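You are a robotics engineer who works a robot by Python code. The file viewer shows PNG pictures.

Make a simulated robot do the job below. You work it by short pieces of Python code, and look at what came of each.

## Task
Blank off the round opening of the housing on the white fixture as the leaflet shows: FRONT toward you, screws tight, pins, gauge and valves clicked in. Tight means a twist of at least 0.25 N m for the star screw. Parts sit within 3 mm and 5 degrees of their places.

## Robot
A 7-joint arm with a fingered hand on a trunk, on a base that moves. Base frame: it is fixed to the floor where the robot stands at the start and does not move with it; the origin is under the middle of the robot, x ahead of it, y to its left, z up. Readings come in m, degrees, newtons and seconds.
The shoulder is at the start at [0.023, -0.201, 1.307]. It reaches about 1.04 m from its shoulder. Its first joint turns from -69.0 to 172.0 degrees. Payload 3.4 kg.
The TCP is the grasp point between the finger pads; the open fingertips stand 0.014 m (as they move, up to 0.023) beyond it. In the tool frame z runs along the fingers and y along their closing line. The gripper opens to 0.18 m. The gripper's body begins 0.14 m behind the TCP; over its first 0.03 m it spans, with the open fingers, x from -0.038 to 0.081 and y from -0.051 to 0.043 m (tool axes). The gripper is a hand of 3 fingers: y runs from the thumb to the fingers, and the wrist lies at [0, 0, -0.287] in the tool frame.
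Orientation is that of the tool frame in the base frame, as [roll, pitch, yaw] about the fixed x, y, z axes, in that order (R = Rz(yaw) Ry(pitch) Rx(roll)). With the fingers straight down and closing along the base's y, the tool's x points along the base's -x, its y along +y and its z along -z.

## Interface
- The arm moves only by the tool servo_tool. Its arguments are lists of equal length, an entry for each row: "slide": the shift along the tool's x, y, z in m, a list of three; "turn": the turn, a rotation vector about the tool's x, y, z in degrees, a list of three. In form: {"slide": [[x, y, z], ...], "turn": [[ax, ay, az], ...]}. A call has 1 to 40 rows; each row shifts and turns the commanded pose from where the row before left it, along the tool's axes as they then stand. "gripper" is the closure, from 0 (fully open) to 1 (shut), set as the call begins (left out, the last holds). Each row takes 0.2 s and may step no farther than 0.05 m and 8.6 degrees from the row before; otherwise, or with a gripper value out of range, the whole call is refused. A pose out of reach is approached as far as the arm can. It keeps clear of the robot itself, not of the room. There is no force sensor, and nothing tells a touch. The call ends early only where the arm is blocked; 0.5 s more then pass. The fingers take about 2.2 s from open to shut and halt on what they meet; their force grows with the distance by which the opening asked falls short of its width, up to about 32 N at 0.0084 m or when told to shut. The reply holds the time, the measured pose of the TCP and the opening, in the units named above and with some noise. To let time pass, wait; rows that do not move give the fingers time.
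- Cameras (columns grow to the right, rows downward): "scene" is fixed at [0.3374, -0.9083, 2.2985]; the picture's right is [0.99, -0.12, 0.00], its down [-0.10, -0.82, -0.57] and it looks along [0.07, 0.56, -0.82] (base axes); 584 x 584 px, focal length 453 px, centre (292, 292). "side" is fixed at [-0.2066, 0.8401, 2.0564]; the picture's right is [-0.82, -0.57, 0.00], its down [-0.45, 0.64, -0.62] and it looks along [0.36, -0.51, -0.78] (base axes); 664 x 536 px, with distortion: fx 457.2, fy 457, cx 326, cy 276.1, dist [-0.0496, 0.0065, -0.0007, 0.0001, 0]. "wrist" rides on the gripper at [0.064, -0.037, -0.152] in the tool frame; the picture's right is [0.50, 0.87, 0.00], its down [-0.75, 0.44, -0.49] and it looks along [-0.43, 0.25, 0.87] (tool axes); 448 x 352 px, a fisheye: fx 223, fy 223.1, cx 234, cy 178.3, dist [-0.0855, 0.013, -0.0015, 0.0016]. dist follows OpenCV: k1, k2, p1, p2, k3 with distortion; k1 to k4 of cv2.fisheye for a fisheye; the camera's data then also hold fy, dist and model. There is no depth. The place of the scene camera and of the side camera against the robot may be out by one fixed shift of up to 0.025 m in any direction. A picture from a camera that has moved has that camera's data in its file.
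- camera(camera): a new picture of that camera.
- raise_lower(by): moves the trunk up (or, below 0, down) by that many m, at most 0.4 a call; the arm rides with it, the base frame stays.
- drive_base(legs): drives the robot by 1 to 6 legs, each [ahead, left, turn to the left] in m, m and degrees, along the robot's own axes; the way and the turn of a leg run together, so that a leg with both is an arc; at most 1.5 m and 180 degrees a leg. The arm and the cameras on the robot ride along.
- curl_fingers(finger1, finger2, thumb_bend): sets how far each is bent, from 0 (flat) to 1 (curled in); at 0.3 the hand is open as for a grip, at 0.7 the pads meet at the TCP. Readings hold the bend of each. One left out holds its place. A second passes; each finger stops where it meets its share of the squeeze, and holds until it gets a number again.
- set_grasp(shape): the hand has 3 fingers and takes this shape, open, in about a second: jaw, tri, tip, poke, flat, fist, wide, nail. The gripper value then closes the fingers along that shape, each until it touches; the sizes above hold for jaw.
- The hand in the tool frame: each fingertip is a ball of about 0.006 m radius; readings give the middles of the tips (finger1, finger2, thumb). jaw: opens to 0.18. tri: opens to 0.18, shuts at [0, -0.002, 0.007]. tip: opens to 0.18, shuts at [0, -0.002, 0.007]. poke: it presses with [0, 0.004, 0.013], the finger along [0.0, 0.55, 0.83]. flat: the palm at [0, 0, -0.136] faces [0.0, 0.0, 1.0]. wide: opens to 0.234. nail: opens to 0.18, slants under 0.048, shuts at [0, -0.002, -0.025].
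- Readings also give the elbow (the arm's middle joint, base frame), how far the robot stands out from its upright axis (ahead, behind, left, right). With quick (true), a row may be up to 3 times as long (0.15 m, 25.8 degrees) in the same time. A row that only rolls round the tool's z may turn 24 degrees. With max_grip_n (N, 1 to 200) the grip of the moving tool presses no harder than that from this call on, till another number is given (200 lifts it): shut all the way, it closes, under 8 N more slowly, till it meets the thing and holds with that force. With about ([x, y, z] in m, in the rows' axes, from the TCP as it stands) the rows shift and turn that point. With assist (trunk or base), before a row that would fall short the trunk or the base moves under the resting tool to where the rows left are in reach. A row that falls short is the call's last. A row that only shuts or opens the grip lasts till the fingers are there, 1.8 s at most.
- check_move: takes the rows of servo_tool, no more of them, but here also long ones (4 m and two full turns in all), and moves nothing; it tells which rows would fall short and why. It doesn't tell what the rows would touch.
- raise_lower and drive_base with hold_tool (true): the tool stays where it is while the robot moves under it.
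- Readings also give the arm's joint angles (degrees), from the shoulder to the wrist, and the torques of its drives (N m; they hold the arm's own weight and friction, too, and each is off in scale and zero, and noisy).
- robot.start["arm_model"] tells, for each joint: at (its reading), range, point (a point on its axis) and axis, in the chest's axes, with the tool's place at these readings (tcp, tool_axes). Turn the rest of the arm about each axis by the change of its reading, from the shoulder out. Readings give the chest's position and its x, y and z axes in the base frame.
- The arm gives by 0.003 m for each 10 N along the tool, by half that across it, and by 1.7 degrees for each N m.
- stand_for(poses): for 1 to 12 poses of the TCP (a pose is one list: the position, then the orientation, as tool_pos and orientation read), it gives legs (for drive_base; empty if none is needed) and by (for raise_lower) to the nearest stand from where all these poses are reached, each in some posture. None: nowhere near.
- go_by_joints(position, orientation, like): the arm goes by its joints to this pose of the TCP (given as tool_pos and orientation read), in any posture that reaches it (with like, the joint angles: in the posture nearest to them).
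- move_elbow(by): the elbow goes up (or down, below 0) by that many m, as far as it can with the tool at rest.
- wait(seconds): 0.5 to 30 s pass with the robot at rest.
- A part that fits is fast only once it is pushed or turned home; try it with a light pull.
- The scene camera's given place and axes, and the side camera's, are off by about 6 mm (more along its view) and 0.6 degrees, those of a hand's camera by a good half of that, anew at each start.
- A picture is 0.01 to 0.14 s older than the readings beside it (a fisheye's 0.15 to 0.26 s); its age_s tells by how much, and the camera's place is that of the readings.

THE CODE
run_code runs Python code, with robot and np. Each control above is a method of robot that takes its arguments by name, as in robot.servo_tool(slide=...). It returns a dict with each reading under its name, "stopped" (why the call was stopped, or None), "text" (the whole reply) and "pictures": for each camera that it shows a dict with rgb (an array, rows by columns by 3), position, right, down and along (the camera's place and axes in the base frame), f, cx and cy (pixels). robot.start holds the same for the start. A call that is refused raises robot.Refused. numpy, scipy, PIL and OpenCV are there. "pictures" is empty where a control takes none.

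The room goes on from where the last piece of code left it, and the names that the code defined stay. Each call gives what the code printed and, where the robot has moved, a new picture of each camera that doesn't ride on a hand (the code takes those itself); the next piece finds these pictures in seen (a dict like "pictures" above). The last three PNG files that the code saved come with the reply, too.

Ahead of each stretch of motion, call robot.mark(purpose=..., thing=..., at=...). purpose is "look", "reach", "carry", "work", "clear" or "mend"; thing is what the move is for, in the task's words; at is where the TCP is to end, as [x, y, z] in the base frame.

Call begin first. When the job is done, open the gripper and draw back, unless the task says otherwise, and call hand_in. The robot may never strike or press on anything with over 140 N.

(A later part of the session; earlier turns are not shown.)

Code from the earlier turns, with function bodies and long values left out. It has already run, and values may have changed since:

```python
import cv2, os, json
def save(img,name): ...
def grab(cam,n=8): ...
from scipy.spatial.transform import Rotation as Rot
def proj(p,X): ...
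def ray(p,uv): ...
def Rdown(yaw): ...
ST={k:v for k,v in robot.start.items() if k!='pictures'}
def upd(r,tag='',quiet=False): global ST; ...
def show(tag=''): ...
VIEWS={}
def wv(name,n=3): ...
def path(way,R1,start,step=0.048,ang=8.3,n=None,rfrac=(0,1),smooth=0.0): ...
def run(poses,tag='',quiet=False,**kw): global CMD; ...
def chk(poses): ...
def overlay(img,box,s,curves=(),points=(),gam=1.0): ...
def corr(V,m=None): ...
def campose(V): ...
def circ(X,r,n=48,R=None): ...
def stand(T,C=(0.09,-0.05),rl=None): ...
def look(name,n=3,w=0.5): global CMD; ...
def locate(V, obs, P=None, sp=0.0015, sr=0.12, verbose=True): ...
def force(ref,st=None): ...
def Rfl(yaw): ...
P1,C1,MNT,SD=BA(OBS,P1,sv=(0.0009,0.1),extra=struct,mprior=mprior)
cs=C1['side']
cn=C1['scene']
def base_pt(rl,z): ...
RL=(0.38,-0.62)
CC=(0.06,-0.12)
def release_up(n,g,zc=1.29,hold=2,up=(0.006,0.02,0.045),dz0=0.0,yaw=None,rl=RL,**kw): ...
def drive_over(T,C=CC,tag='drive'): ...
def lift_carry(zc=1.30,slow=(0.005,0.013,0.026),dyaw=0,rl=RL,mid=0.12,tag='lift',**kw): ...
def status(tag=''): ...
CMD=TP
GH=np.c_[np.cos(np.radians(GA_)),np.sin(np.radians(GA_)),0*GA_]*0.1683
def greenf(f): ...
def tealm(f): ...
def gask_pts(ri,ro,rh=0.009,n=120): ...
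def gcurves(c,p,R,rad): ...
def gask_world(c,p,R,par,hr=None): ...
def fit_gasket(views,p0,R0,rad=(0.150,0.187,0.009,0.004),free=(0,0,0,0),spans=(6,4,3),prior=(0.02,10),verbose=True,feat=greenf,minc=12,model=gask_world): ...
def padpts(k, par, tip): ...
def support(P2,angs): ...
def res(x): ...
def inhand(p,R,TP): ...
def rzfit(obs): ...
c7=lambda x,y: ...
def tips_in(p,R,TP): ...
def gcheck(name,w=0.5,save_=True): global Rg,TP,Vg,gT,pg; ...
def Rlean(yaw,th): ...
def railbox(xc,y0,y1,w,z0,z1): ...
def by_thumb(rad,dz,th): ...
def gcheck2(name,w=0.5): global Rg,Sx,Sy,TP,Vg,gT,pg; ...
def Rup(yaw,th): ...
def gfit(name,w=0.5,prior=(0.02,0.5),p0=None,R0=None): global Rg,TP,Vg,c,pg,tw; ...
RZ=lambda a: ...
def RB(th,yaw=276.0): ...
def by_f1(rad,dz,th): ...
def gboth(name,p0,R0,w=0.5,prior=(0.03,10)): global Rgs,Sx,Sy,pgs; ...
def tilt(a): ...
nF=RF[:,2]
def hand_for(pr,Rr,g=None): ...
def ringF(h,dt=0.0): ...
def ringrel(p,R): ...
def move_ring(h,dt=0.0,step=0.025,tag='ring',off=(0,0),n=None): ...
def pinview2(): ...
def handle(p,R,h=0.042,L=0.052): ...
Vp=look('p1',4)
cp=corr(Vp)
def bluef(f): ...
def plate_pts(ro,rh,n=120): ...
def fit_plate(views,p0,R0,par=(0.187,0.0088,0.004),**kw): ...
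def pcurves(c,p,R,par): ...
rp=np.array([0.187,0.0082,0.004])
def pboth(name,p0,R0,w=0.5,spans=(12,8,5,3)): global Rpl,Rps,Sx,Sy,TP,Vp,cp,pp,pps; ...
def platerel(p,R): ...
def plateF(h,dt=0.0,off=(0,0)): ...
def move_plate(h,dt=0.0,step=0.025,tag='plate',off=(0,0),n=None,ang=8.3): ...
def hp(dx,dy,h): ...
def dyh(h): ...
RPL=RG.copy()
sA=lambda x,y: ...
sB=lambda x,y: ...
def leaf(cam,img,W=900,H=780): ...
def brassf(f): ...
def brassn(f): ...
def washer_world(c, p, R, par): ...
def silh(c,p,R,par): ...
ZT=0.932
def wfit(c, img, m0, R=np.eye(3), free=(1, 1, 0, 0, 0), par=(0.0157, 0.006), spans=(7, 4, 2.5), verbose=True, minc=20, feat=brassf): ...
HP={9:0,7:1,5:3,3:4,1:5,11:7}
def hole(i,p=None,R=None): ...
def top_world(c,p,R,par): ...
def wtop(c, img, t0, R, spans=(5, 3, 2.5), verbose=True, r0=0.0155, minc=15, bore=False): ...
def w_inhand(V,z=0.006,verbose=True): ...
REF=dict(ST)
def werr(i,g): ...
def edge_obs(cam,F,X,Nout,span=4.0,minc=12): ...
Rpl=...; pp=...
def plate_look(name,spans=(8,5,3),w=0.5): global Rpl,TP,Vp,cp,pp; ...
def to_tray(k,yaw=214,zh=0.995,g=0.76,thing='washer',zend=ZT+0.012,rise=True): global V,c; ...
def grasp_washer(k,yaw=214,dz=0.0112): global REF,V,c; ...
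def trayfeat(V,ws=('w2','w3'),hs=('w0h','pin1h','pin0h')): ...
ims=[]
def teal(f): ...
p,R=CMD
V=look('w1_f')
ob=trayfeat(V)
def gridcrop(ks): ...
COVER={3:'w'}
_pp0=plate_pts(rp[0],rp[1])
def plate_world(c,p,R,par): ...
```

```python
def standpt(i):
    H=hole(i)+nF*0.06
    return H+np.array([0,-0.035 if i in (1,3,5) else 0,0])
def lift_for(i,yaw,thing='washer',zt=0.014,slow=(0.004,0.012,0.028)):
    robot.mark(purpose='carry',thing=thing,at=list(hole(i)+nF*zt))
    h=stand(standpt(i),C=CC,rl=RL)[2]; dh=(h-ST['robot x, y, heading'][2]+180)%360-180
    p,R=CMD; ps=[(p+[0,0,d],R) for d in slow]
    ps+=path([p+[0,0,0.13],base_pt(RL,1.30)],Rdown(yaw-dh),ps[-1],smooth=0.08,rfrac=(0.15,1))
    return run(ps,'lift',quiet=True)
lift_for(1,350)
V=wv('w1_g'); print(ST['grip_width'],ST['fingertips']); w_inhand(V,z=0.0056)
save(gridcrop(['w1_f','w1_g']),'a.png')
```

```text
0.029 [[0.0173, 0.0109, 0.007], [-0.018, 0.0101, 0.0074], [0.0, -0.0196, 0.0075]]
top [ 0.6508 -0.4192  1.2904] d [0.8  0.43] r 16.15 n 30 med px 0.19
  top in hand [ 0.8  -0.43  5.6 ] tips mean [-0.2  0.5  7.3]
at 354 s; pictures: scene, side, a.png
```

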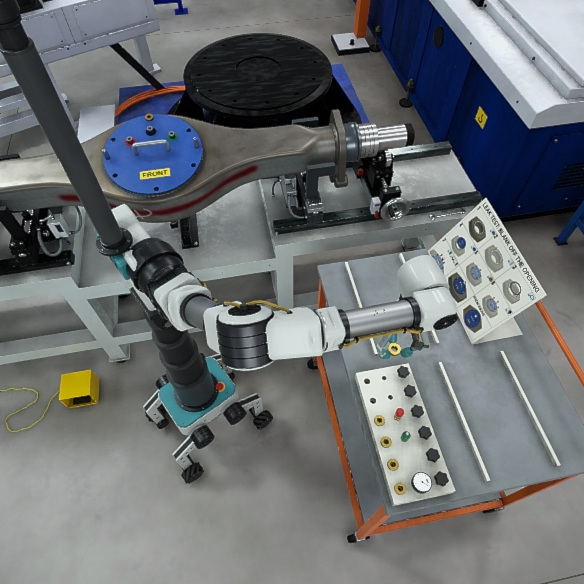

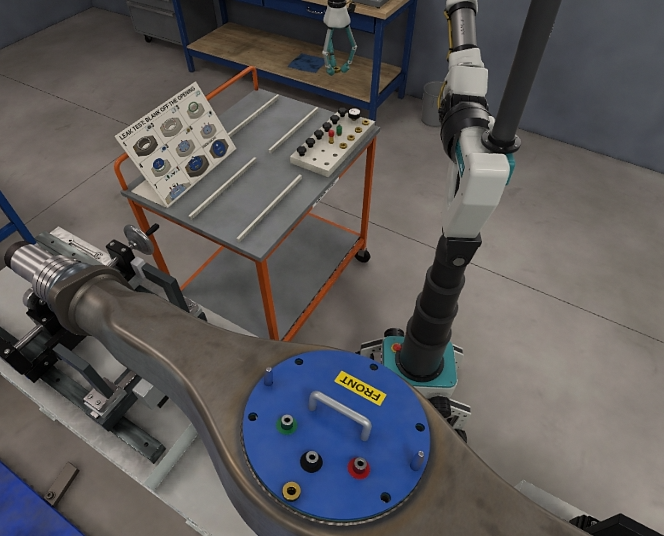

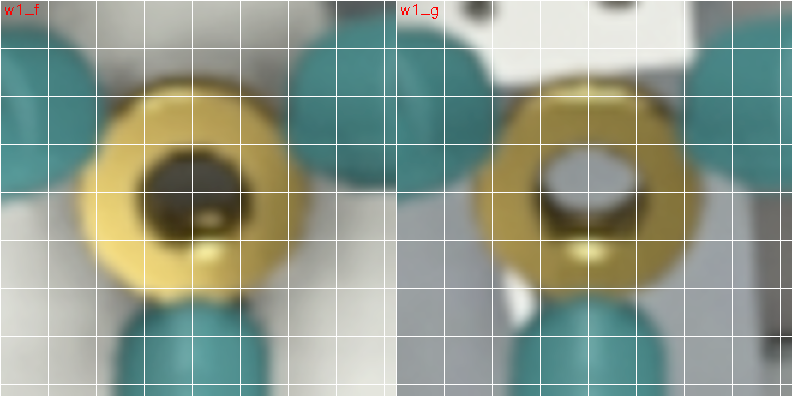

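```python
def to_plate(i,yaw,name,h=0.014+0.045):
    drive_over(standpt(i))
    ps=path([hole(i)+nF*h],Rfl(yaw),CMD)
    run(ps,'hover',quiet=True)
    plate_look(name)
def set_washer(i,name,g=np.array([0,-0.0002,0.0056]),hend=0.008):
    global REF
    REF=dict(ST)
    Ht=hole(i,pp,Rpl); nn=Rpl[:,2]
    Rt=Rot.align_vectors([-nn],[CMD[1][:,2]])[0].as_matrix()@CMD[1]
    tgt=Ht+nn*hend-Rt@g
    print('move',((tgt-CMD[0])@Rpl*1000).round(1))
    ps=path([tgt+nn*0.02,tgt+nn*0.008],Rt,CMD,step=0.02)+[(tgt+nn*0.0045,Rt),(tgt+nn*0.002,Rt),(tgt,Rt)]
    run(ps,'set',quiet=True); print('F',(RPL.T@force(REF)[:3]).round(1),ST['grip_width'],ST['fingertips'])
    plate_look(name); g2,cu=w_inhand(Vp,z=g[2]); werr(i,g2); print('F',(RPL.T@force(REF)[:3]).round(1),ST['grip_width'])
    save(overlay(Vp['rgb'],(170,80,300,210),7,pcurves(cp,pp,Rpl,rp)[:-1]+[cu]),'b.png')
to_plate(1,350,'w1_h'); g,cu=w_inhand(Vp,z=0.0056); print(ST['grip_width'])
save(overlay(Vp['rgb'],(0,0,448,352),3,pcurves(cp,pp,Rpl,rp)[:-1]+[cu]),'a.png')
save(gridcrop(['w1_f','w1_g','w1_h']),'c.png')
```

```text
[drive] t=359.0 stop=None pos=[0.087, 0.6163, 1.2977] ori=[-179.7, 0.0, -8.4] w=0.0288 base=[0.0562, -0.1127, 145.7]
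    q=[3.9, 127.5, -22.3, 79.4, -50.2, 82.6, 42.4] tau=[7.76, 17.81, 5.71, -4.55, 0.43, 0.0, 0.19] chestz=1.3875
    tips=[[0.0167, 0.0103, 0.0077], [-0.0165, 0.0102, 0.0067], [-0.0002, -0.0213, 0.0069]] bend=[0.64, 0.64, 0.63]
fit [-0.0263  0.5664  1.1718] [  0.05 -12.56  94.22] par [0.187  0.0082 0.004 ] n [137] med px 0.19 sd [0.11 0.15 0.19] [0.07 0.06 0.07] [0. 0. 0.]
d plate [-0.4 -1.   2.6] [0.01 0.08 0.04]
top [0.1163 0.6489 1.2408] d [0.95 1.  ] r 16.04 n 36 med px 0.16
  top in hand [ 0.95 -1.    5.6 ] tips mean [0.6 0.2 7.3]
0.0279
at 361 s; pictures: scene, side, a.png, c.png
```

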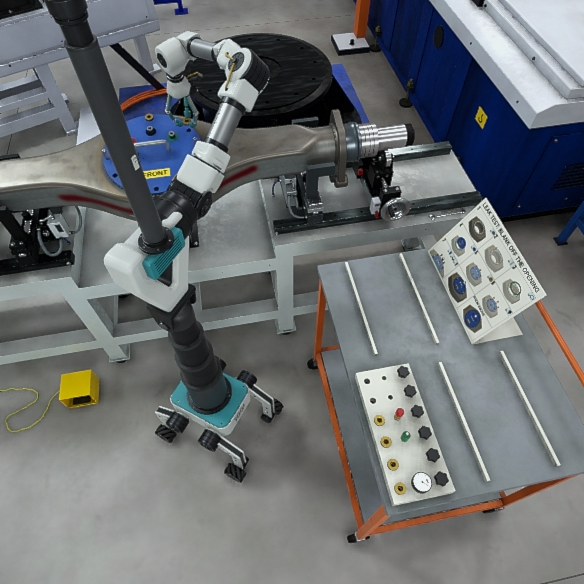

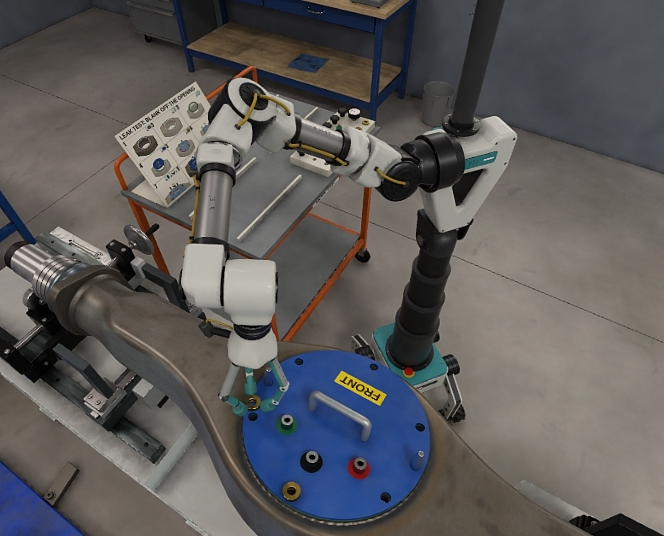

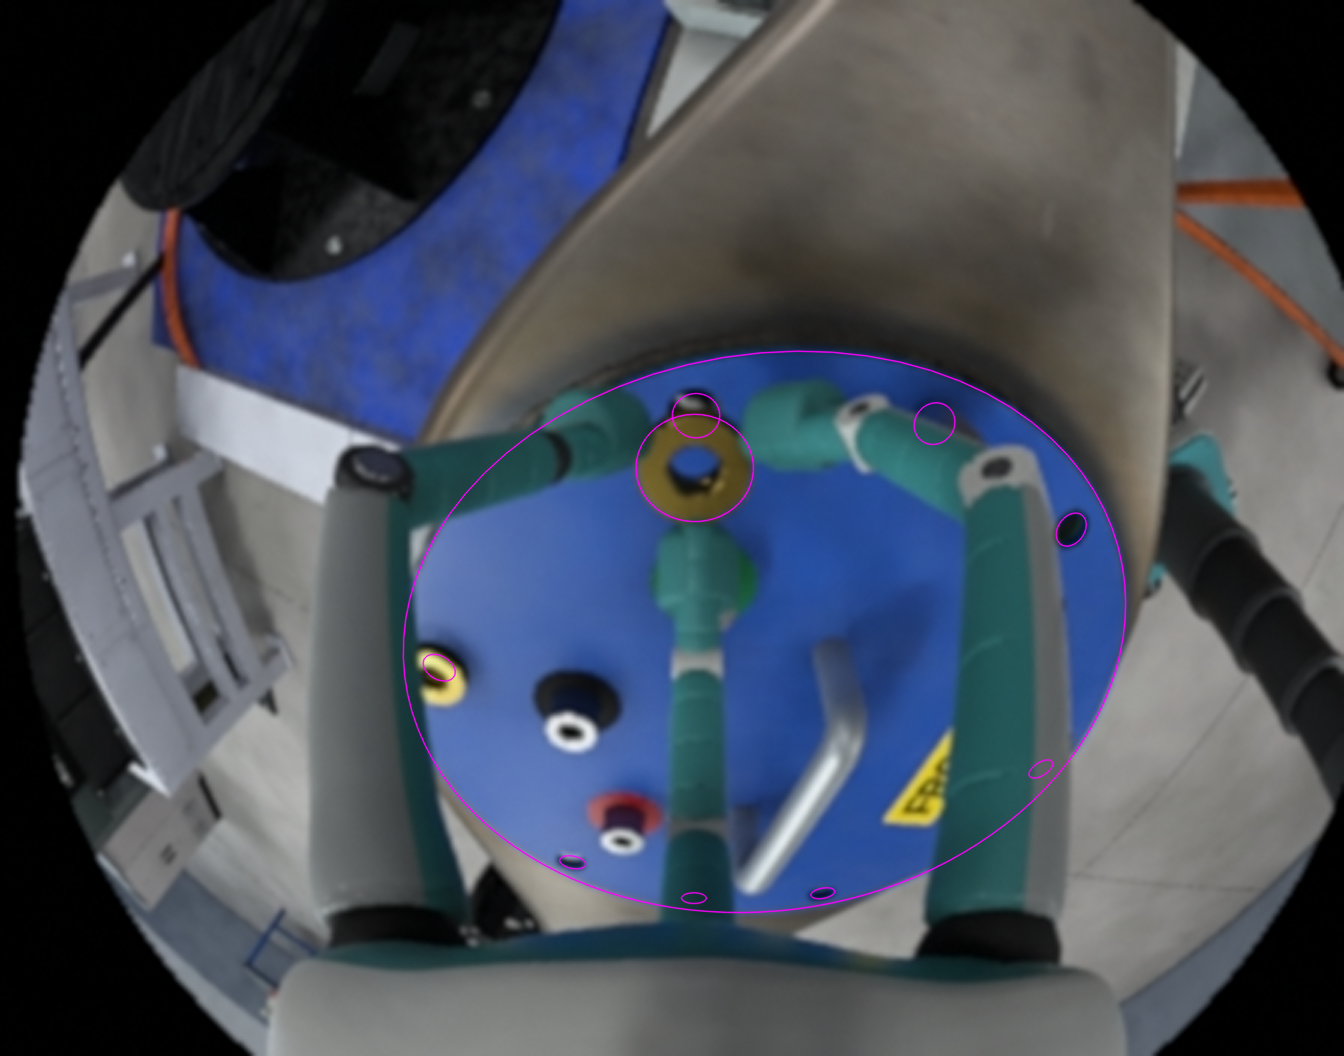

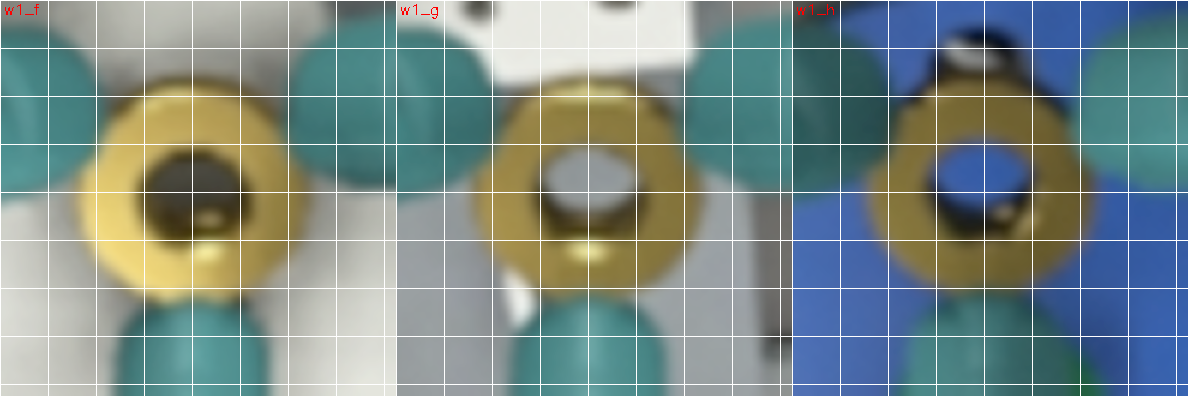

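```python
def set_washer(i,name,g=np.array([0,-0.0002,0.0056]),hend=0.008):
    global REF
    REF=dict(ST)
    Ht=hole(i,pp,Rpl); nn=Rpl[:,2]
    Rt=Rot.align_vectors([-nn],[CMD[1][:,2]])[0].as_matrix()@CMD[1]
    tgt=Ht+nn*hend-Rt@g
    print('move',((tgt-CMD[0])@Rpl*1000).round(1))
    ps=[(tgt+nn*d,Rt) for d in (0.028,0.012,0.005,0.0015,0)]
    run(ps,'set',quiet=True); print('F',(RPL.T@force(REF)[:3]).round(1),ST['grip_width'],ST['fingertips'])
    plate_look(name); g2,cu=w_inhand(Vp,z=g[2]); werr(i,g2); print('F',(RPL.T@force(REF)[:3]).round(1),ST['grip_width'])
    save(overlay(Vp['rgb'],(170,80,300,210),7,pcurves(cp,pp,Rpl,rp)[:-1]+[cu]),'b.png')
set_washer(1,'w1_i',g=np.array([0.0002,-0.0005,0.0072]))
save(gridcrop(['w1_g','w1_h','w1_i']),'c.png')
```

```text
move [ -0.7   1.6 -42.3]
F [ 0.4 -0.4 10. ] 0.024 [[0.013, 0.0083, 0.006], [-0.0138, 0.008, 0.0061], [0.0001, -0.0166, 0.0066]]
fit [-0.0263  0.5664  1.1721] [  0.08 -12.41  94.2 ] par [0.187  0.0082 0.004 ] n [112] med px 0.3 sd [0.11 0.2  0.22] [0.09 0.07 0.07] [0. 0. 0.]
d plate [-0.4 -1.   2.9] [0.03 0.23 0.02]
top [0.1159 0.6573 1.2033] d [1.28 2.78] r 16.02 n 21 med px 0.08
  top in hand [ 1.28 -2.78  7.2 ] tips mean [-0.2 -0.5  6.2]
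washer top vs hole (plate axes, mm) [ 0.92 -2.72 13.4 ] tilt [-0.44  0.09]
F [-0.2 -0.1  9.9] 0.0241
at 363 s; pictures: scene, side, b.png, c.png
```

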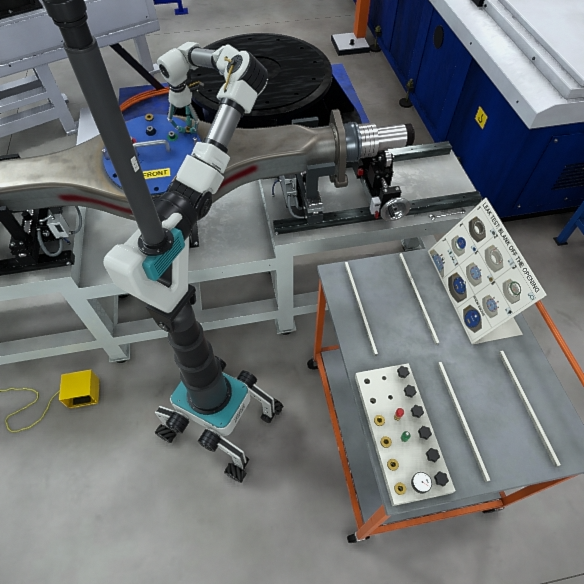

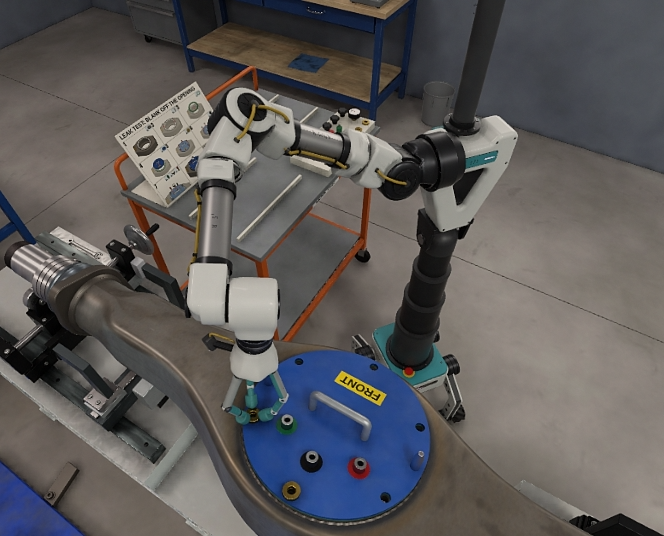

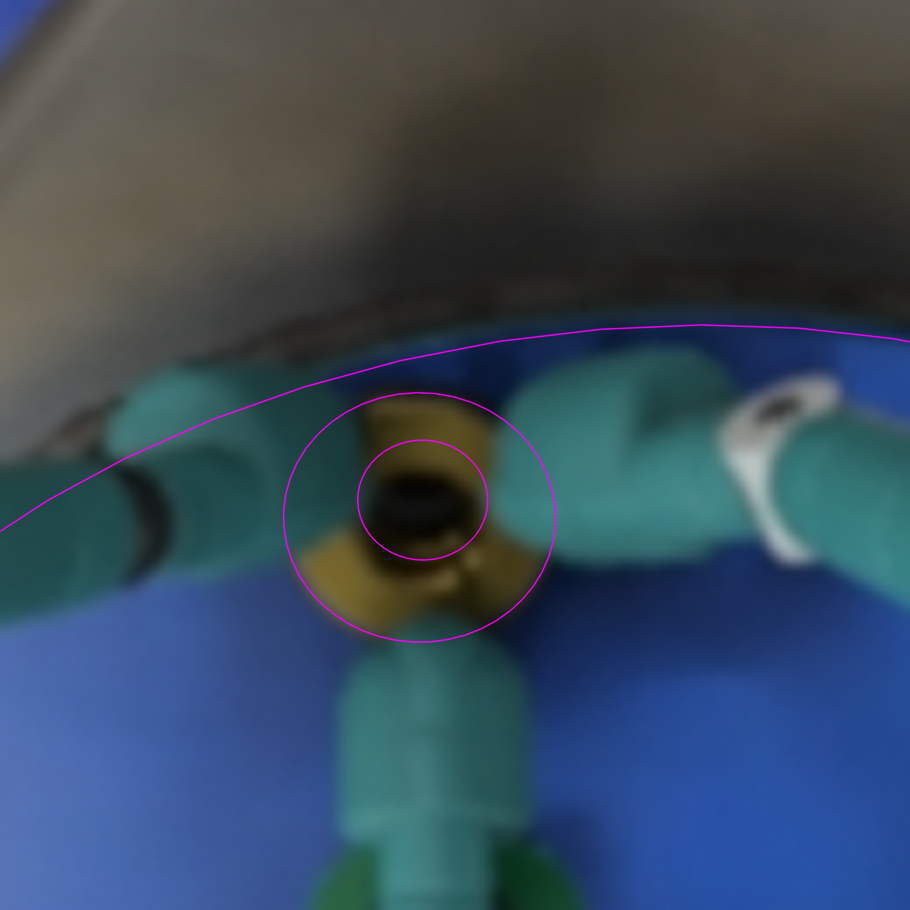

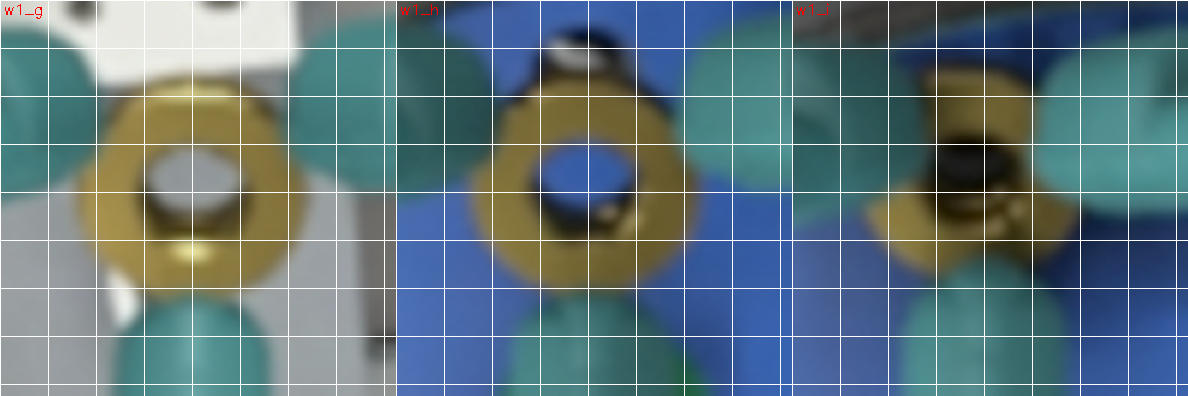

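```python
p,R=CMD
robot.mark(purpose='clear',thing='washer',at=list(base_pt(RL,1.30)))
run([(p+nF*d,R) for d in (0.005,0.014,0.034,0.058)],'off',gripper=0.87,quiet=True)
COVER[1]='w'
plate_look('w1_j')
t,cu=wtop(cp,Vp['f32'],hole(1,pp,Rpl)+Rpl[:,2]*0.008,Rpl)
save(overlay(Vp['rgb'],(170,80,300,210),7,pcurves(cp,pp,Rpl,rp)[:-1]+[cu]),'b.png')
def side_check(i,s=10):
    Sx=grab('side',6); u=proj(cs,hole(i)[None])[0].astype(int)
    return overlay(Sx['rgb'],(u[0]-25,u[1]-25,u[0]+25,u[1]+25),s,[proj(cs,circ(hole(i)+nF*0.008,0.016,R=RPL))])
save(np.hstack([side_check(1),side_check(3)]),'a.png')
```

```text
fit [-0.0273  0.5663  1.1721] [  0.02 -12.58  94.38] par [0.187  0.0082 0.004 ] n [147] med px 0.21 sd [0.11 0.15 0.19] [0.07 0.07 0.07] [0. 0. 0.]
d plate [-1.4 -1.1  2.9] [0.01 0.06 0.19]
top [0.1128 0.6578 1.1982] d [ 0.11 -0.94] r 16.11 n 39 med px 0.16
at 366 s; pictures: scene, side, b.png, a.png
```

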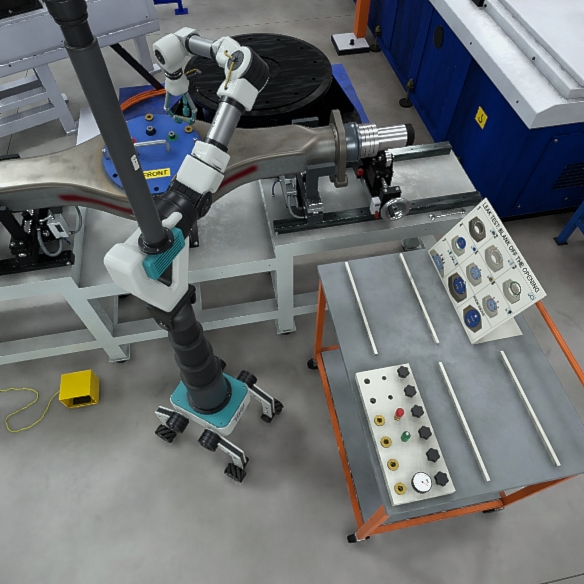

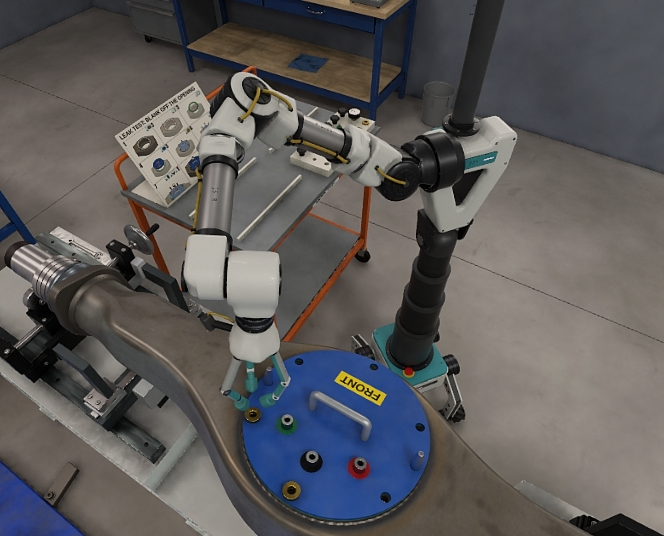

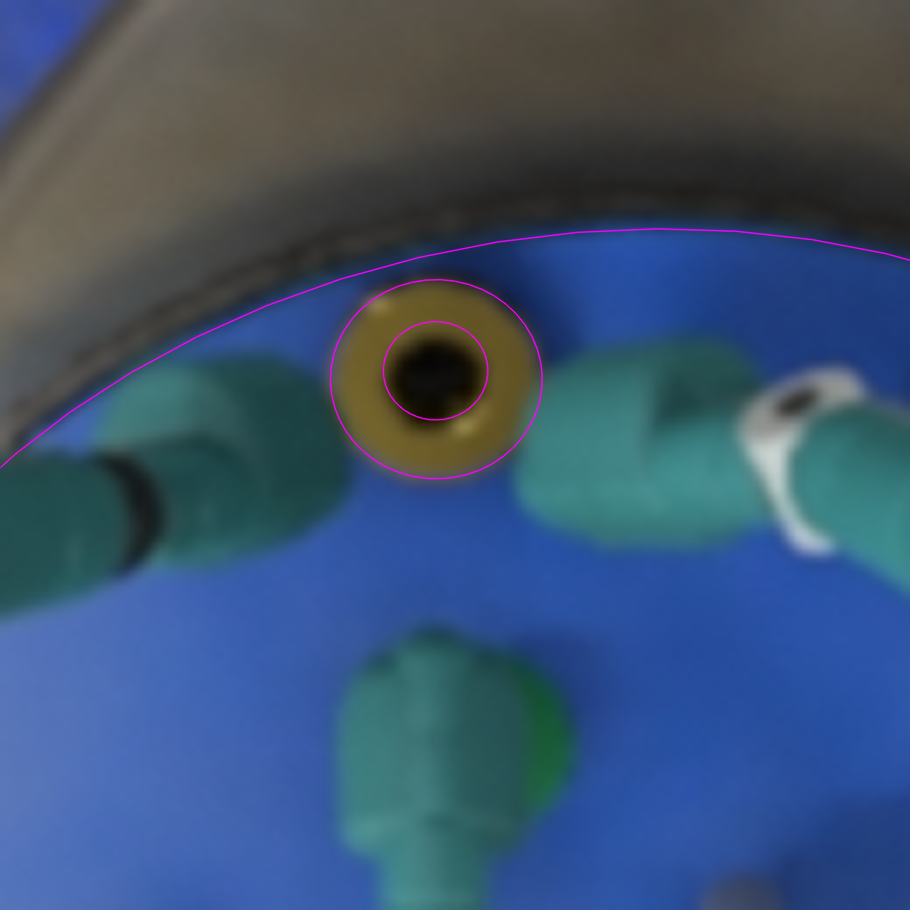

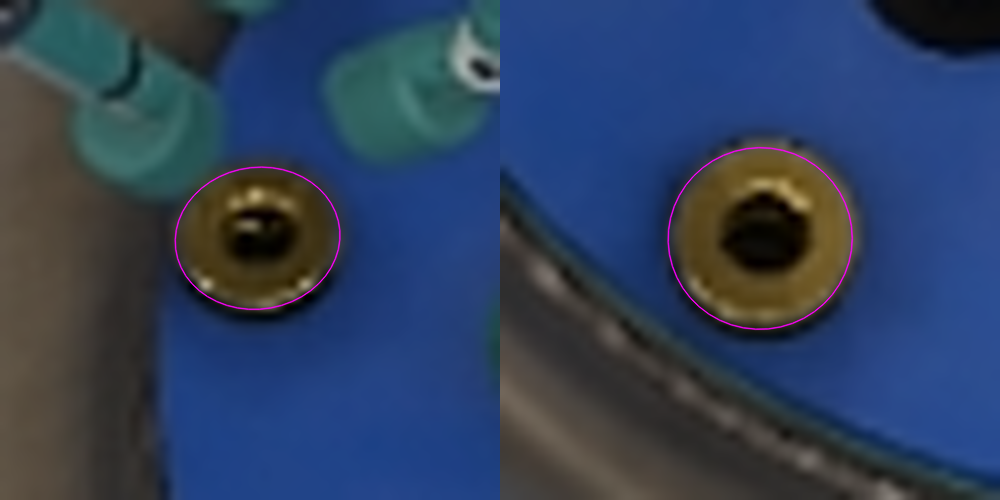

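```python
k='w2'; T=P1[k]; yaw=214
robot.mark(purpose='reach',thing='washer',at=[T[0],T[1],ZT])
h=stand(T,C=CC,rl=RL)[2]; dh=(h-ST['robot x, y, heading'][2]+180)%360-180
run(path([base_pt(RL,1.30)],Rdown(yaw-dh),CMD),'up',quiet=True)
drive_over(T)
upd(robot.set_grasp(shape='nail'),'nail')
run(path([[T[0],T[1],1.09],[T[0],T[1],1.005]],Rdown(yaw),CMD,smooth=0.05,rfrac=(0,0.8)),'down',gripper=0.765,max_grip_n=200)
V=look('w2_a'); c=corr(V); show('a')
p,R=CMD; tips=np.array(ST['fingertips'])@R.T+p
save(overlay(V['rgb'],(0,0,448,352),3,[proj(c,circ(t_,0.006)) for t_ in tips]),'a.png')
Sx=grab('side',6); Sy=grab('scene',6)
u=proj(cs,p[None])[0].astype(int); v=proj(cn,p[None])[0].astype(int)
save(np.hstack([overlay(Sx['rgb'],(u[0]-35,u[1]-45,u[0]+35,u[1]+25),9),overlay(Sy['rgb'],(v[0]-35,v[1]-45,v[0]+35,v[1]+25),9)]),'b.png')
```

```text
[drive] t=372.3 stop=None pos=[0.6591, -0.4764, 1.2983] ori=[179.8, 0.0, -145.7] w=0.024 base=[0.0362, -0.1059, 27.7]
    q=[3.6, 129.8, -25.1, 80.2, -47.1, 81.0, 59.8] tau=[6.54, 17.73, 5.66, -4.84, 0.44, 0.14, 0.22] chestz=1.3878
    tips=[[0.0157, 0.0082, 0.0066], [-0.0145, 0.0089, 0.0072], [0.0001, -0.0179, 0.0074]] bend=[0.65, 0.65, 0.65]
[nail] t=373.2 stop=None pos=[0.6598, -0.4753, 1.2996] ori=[179.9, -0.1, -145.7] w=0.1786 base=[0.0362, -0.1058, 27.7]
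    q=[3.7, 129.9, -25.1, 80.3, -47.1, 81.0, 59.8] tau=[7.45, 17.65, 5.41, -4.98, 0.44, 0.08, 0.21] chestz=1.3892
    tips=[[0.0801, 0.0461, 0.0094], [-0.0796, 0.0456, 0.008], [0.0002, -0.0964, 0.007]] bend=[0.32, 0.32, 0.3]
[down] t=375.9 stop=None pos=[0.6535, -0.4826, 1.0035] ori=[180.0, -0.1, -146.1] w=0.043 base=[0.0362, -0.1058, 27.7]
    q=[-12.3, 109.7, -27.5, 86.0, -63.0, 53.7, 68.3] tau=[8.87, 19.5, 5.09, -2.4, 0.37, 0.13, 0.15] chestz=1.3892
    tips=[[0.0226, 0.0131, -0.0255], [-0.0237, 0.0133, -0.0255], [-0.0002, -0.028, -0.0249]] bend=[0.65, 0.65, 0.48]
[a] t=376.4 stop=None pos=[0.6528, -0.4818, 1.0046] ori=[180.0, -0.1, -146.1] w=0.0425 base=[0.0362, -0.1058, 27.7]
    q=[-12.2, 109.8, -27.7, 86.0, -62.9, 53.7, 68.2] tau=[8.5, 19.61, 5.25, -2.13, 0.33, 0.07, 0.17] chestz=1.3892
    tips=[[0.0226, 0.0131, -0.0255], [-0.0237, 0.0133, -0.0255], [-0.0002, -0.028, -0.0249]] bend=[0.65, 0.65, 0.48]
at 376 s; pictures: scene, side, a.png, b.png
```

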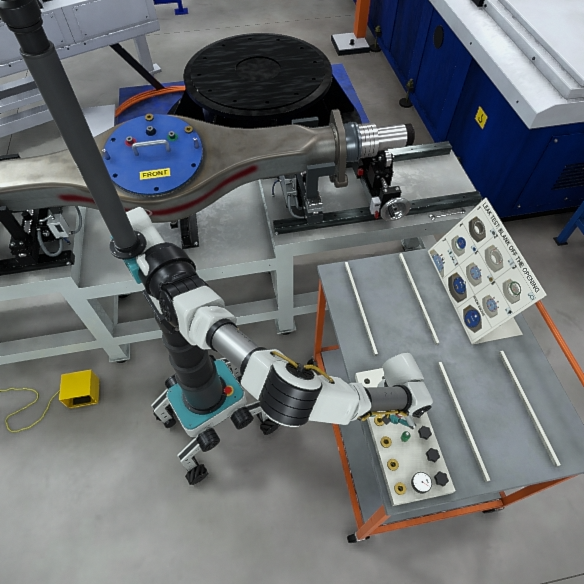

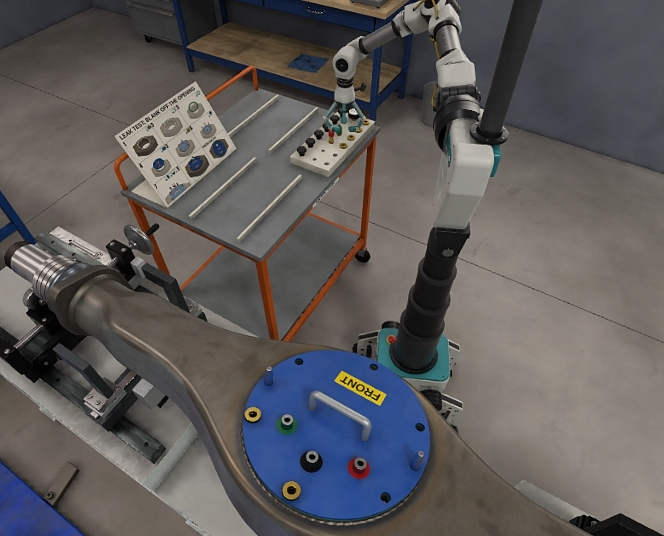

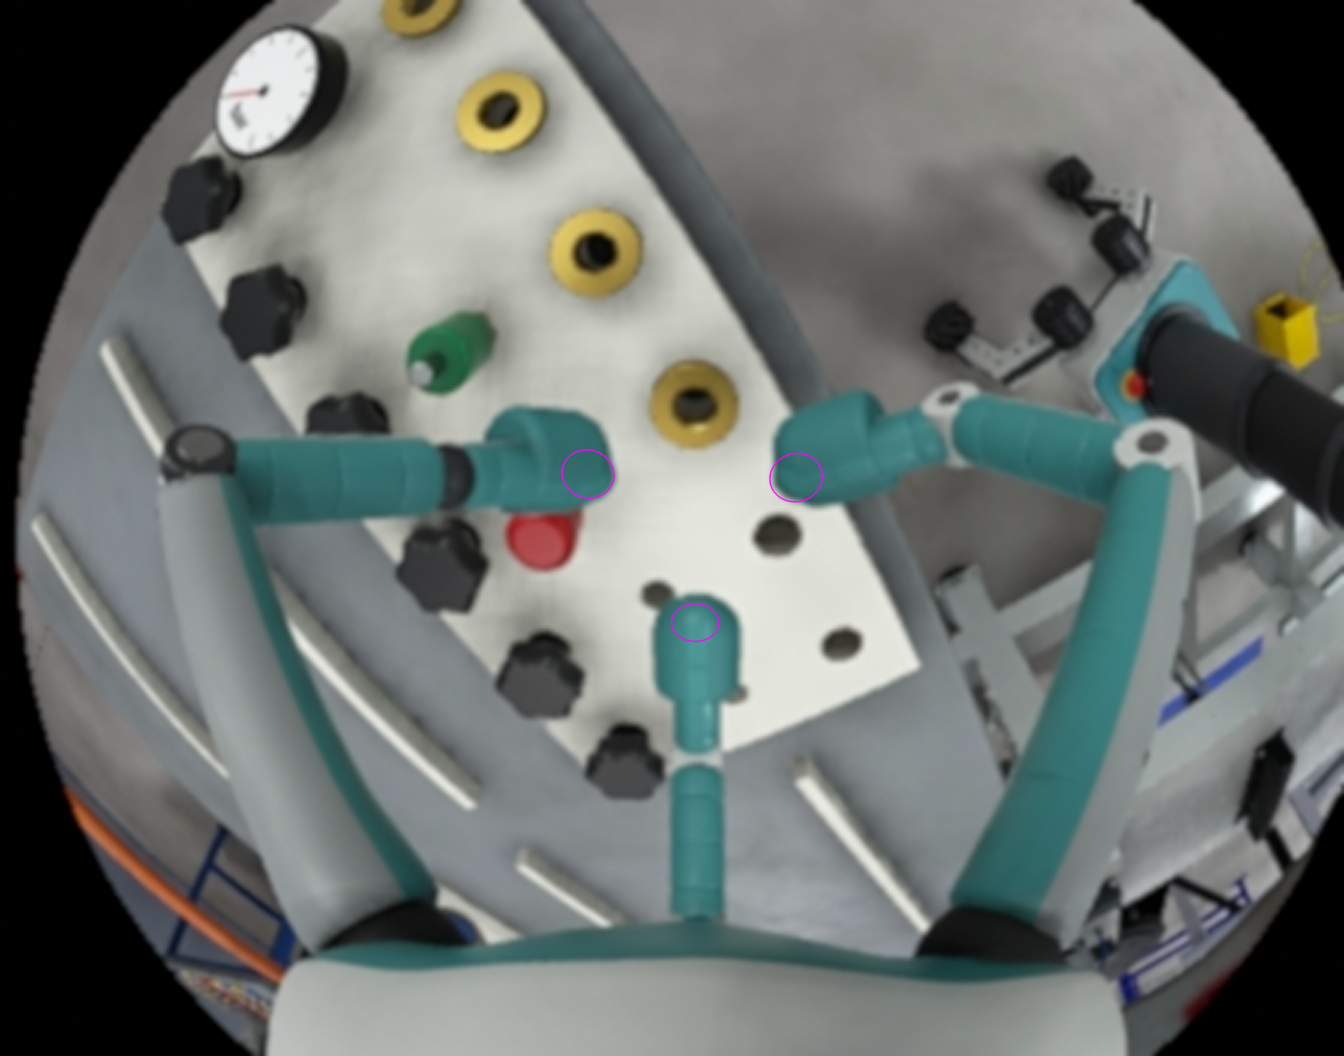

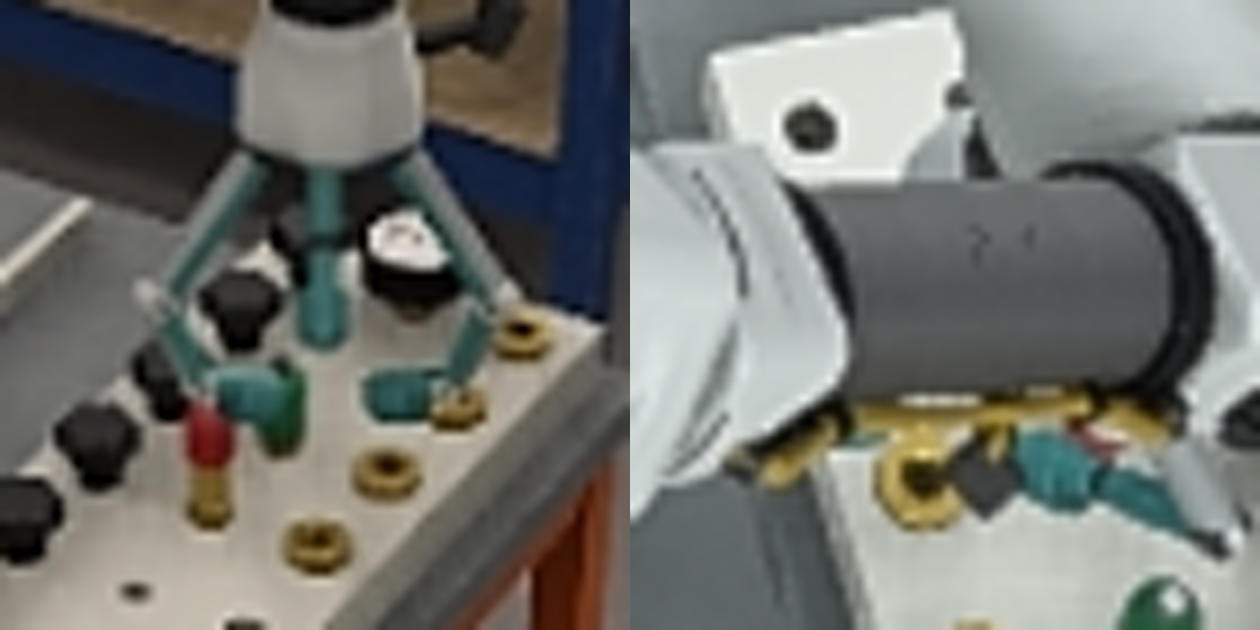

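```python
V=VIEWS['w2_a']; c=corr(V); p,R=campose(V)
def infinger(c,p,R,uv,ang):
    n=R@np.array([-np.sin(np.radians(ang)),np.cos(np.radians(ang)),0]); d=np.array(ray(c,np.array(uv,float))).reshape(3); o=c['position']
    X=o+d*((p-o)@n)/(d@n); t=(X-p)@R; return np.round([np.hypot(t[0],t[1])*1000,t[2]*1000],1)
# rectified view of finger 1 and the thumb in their own planes
def fingerplane(V,ang,res=0.00025):
    c=corr(V); p,R=campose(V); rr,zz=np.meshgrid(np.arange(0,0.115,res),np.arange(-0.10,0.03,res))
    Pw=(np.c_[rr.ravel()*np.cos(np.radians(ang)),rr.ravel()*np.sin(np.radians(ang)),zz.ravel()])@R.T+p
    uv=proj(c,Pw).reshape(*rr.shape,2).astype(np.float32); im=cv2.remap(V['rgb'],uv[...,0],uv[...,1],cv2.INTER_CUBIC).copy()
    for r_ in np.arange(0,0.115,0.02): cv2.line(im,(int(r_/res),0),(int(r_/res),im.shape[0]),(255,255,255),1)
    for z_ in np.arange(-0.10,0.03,0.02): cv2.line(im,(0,int((z_+0.1)/res)),(im.shape[1],int((z_+0.1)/res)),(255,255,255),1)
    t=np.array(V['st']['fingertips'])[{30:0,150:1,270:2}[ang]]
    cv2.circle(im,(int(np.hypot(t[0],t[1])/res),int((t[2]+0.1)/res)),int(0.006/res),(255,0,255),1)
    return im
save(np.hstack([fingerplane(V,30),fingerplane(V,270),fingerplane(VIEWS['w1_a'],30)]),'a.png')
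u=proj(cs,p[None])[0].astype(int)
tips=np.array(ST['fingertips'])@R.T+p
save(overlay(Sx['rgb'],(u[0]-28,u[1]-35,u[0]+28,u[1]+12),20,[],[proj(cs,t_[None])[0] for t_ in tips]),'b.png')
```

```text
at 376 s; pictures: a.png, b.png
```

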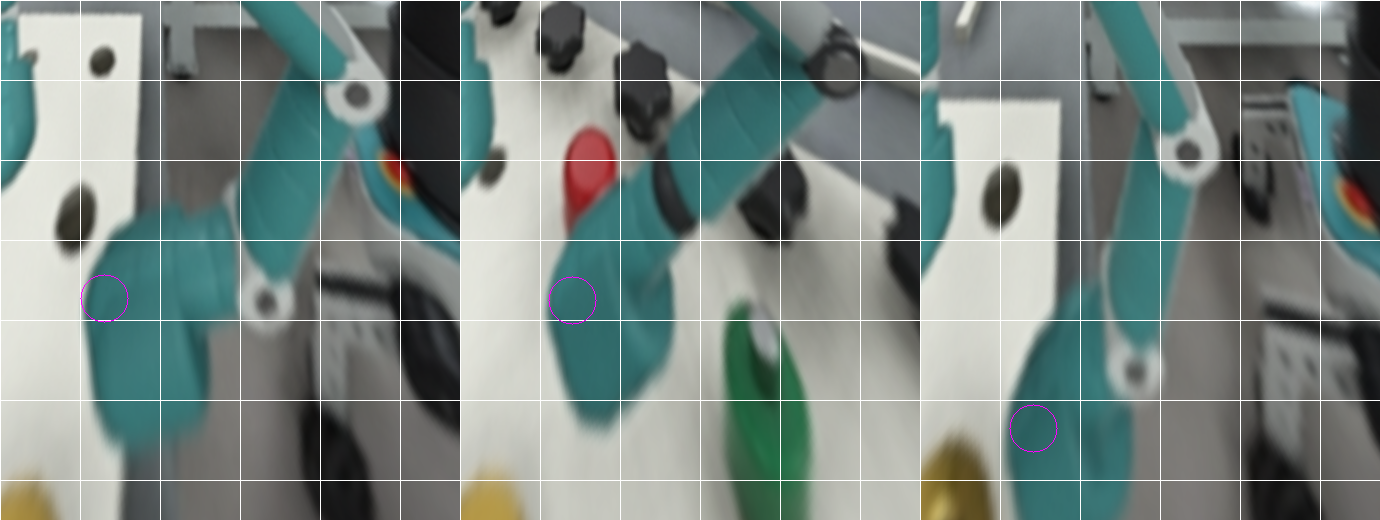

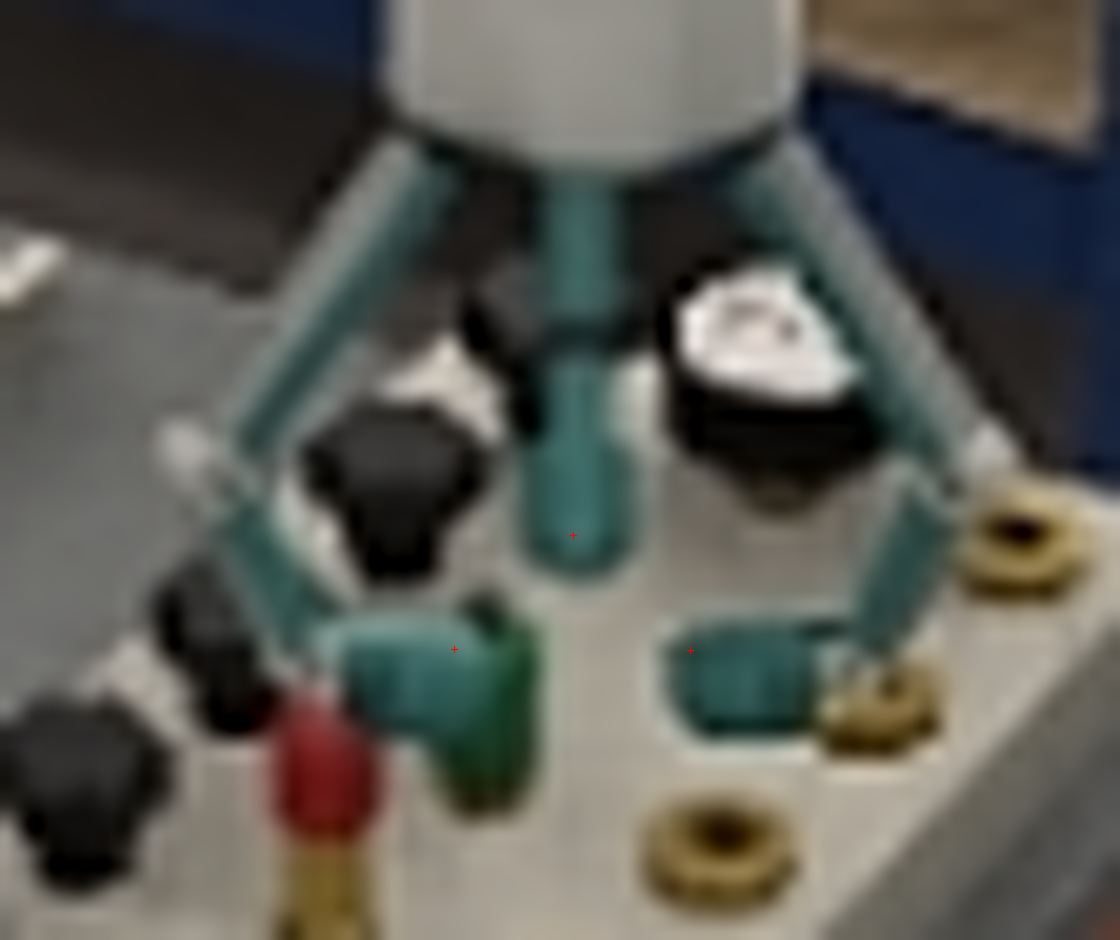

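```python
V=VIEWS['w2_a']; c=corr(V)
t,cu=wtop(c,V['f32'],np.r_[P1['w2'][:2],ZT+0.0075],np.eye(3),spans=(7,4,2.5))
ob=trayfeat(V,ws=('w2','w3','w4'),hs=('w0h','w1h','pin1h')); _,(pt,Rt_)=locate(V,[(o[1],o[2],0.15) for o in ob],sp=0.003,sr=0.08)
dzv=CMD[0][2]-pt[2]; print('z reading - true',dzv)
R=Rdown(204); tgt=np.r_[t[:2],0.926+dzv]
ps=path([tgt+[0,0,0.045],tgt+[0,0,0.006]],R,CMD,step=0.025,rfrac=(0,0.5))+[(tgt+[0,0,0.002],R),(tgt,R)]
print(chk(ps)[:200])
R0_=dict(ST); run(ps,'low'); print(force(R0_)); REF=dict(ST)
V=look('w2_b'); c=corr(V); p,R=CMD; tips=np.array(ST['fingertips'])@R.T+p
w_inhand(V,z=p[2]-ZT-0.0075)
save(overlay(V['rgb'],(0,0,448,352),3,[proj(c,circ(t_,0.006)) for t_ in tips]),'a.png')
Sx=grab('side',6); u=proj(cs,p[None])[0].astype(int)
save(overlay(Sx['rgb'],(u[0]-28,u[1]-35,u[0]+28,u[1]+12),20,[],[proj(cs,t_[None])[0] for t_ in tips]),'b.png')
```

```text
top [ 0.6548 -0.4828  0.9395] d [ 0.62 -0.06] r 15.73 n 48 med px 0.18
locate: d [-0.68 -0.11  0.59] [-0.05 -0.    0.01] sd [0.13 0.15 0.28] err [0.07 0.13 0.15 0.12 0.1 ] -> tool [ 0.6534 -0.4824  1.0046] [ 179.99   -0.1  -146.22]
z reading - true -0.0005881307664064028
every row is in reach
fingertips at the last pose, as now bent (base frame): [[0.627, -0.482, 0.952], [0.67, -0.461, 0.952], [0.665, -0.51, 0.952]]
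[low] t=378.0 stop=None pos=[0.6544, -0.4843, 0.9275] ori=[-179.9, 0.0, -155.7] w=0.0425 base=[0.0362, -0.1058, 27.7]
    q=[-30.8, 103.1, -12.9, 81.2, -67.6, 49.2, 78.7] tau=[8.42, 16.57, 5.42, -1.83, 0.18, 0.03, 0.17] chestz=1.388
    tips=[[0.0226, 0.0131, -0.0255], [-0.0237, 0.0133, -0.0255], [-0.0002, -0.028, -0.0249]] bend=[0.65, 0.65, 0.48]
[-0.19 -0.49  3.61  0.   -0.   -0.  ]
top [ 0.6555 -0.4825  0.9395] d [ 0.49 -0.73] r 16.11 n 48 med px 0.27
  top in hand [  0.49   0.73 -13.61] tips mean [ -0.4  -0.5 -25.3]
at 378 s; pictures: scene, side, a.png, b.png
```

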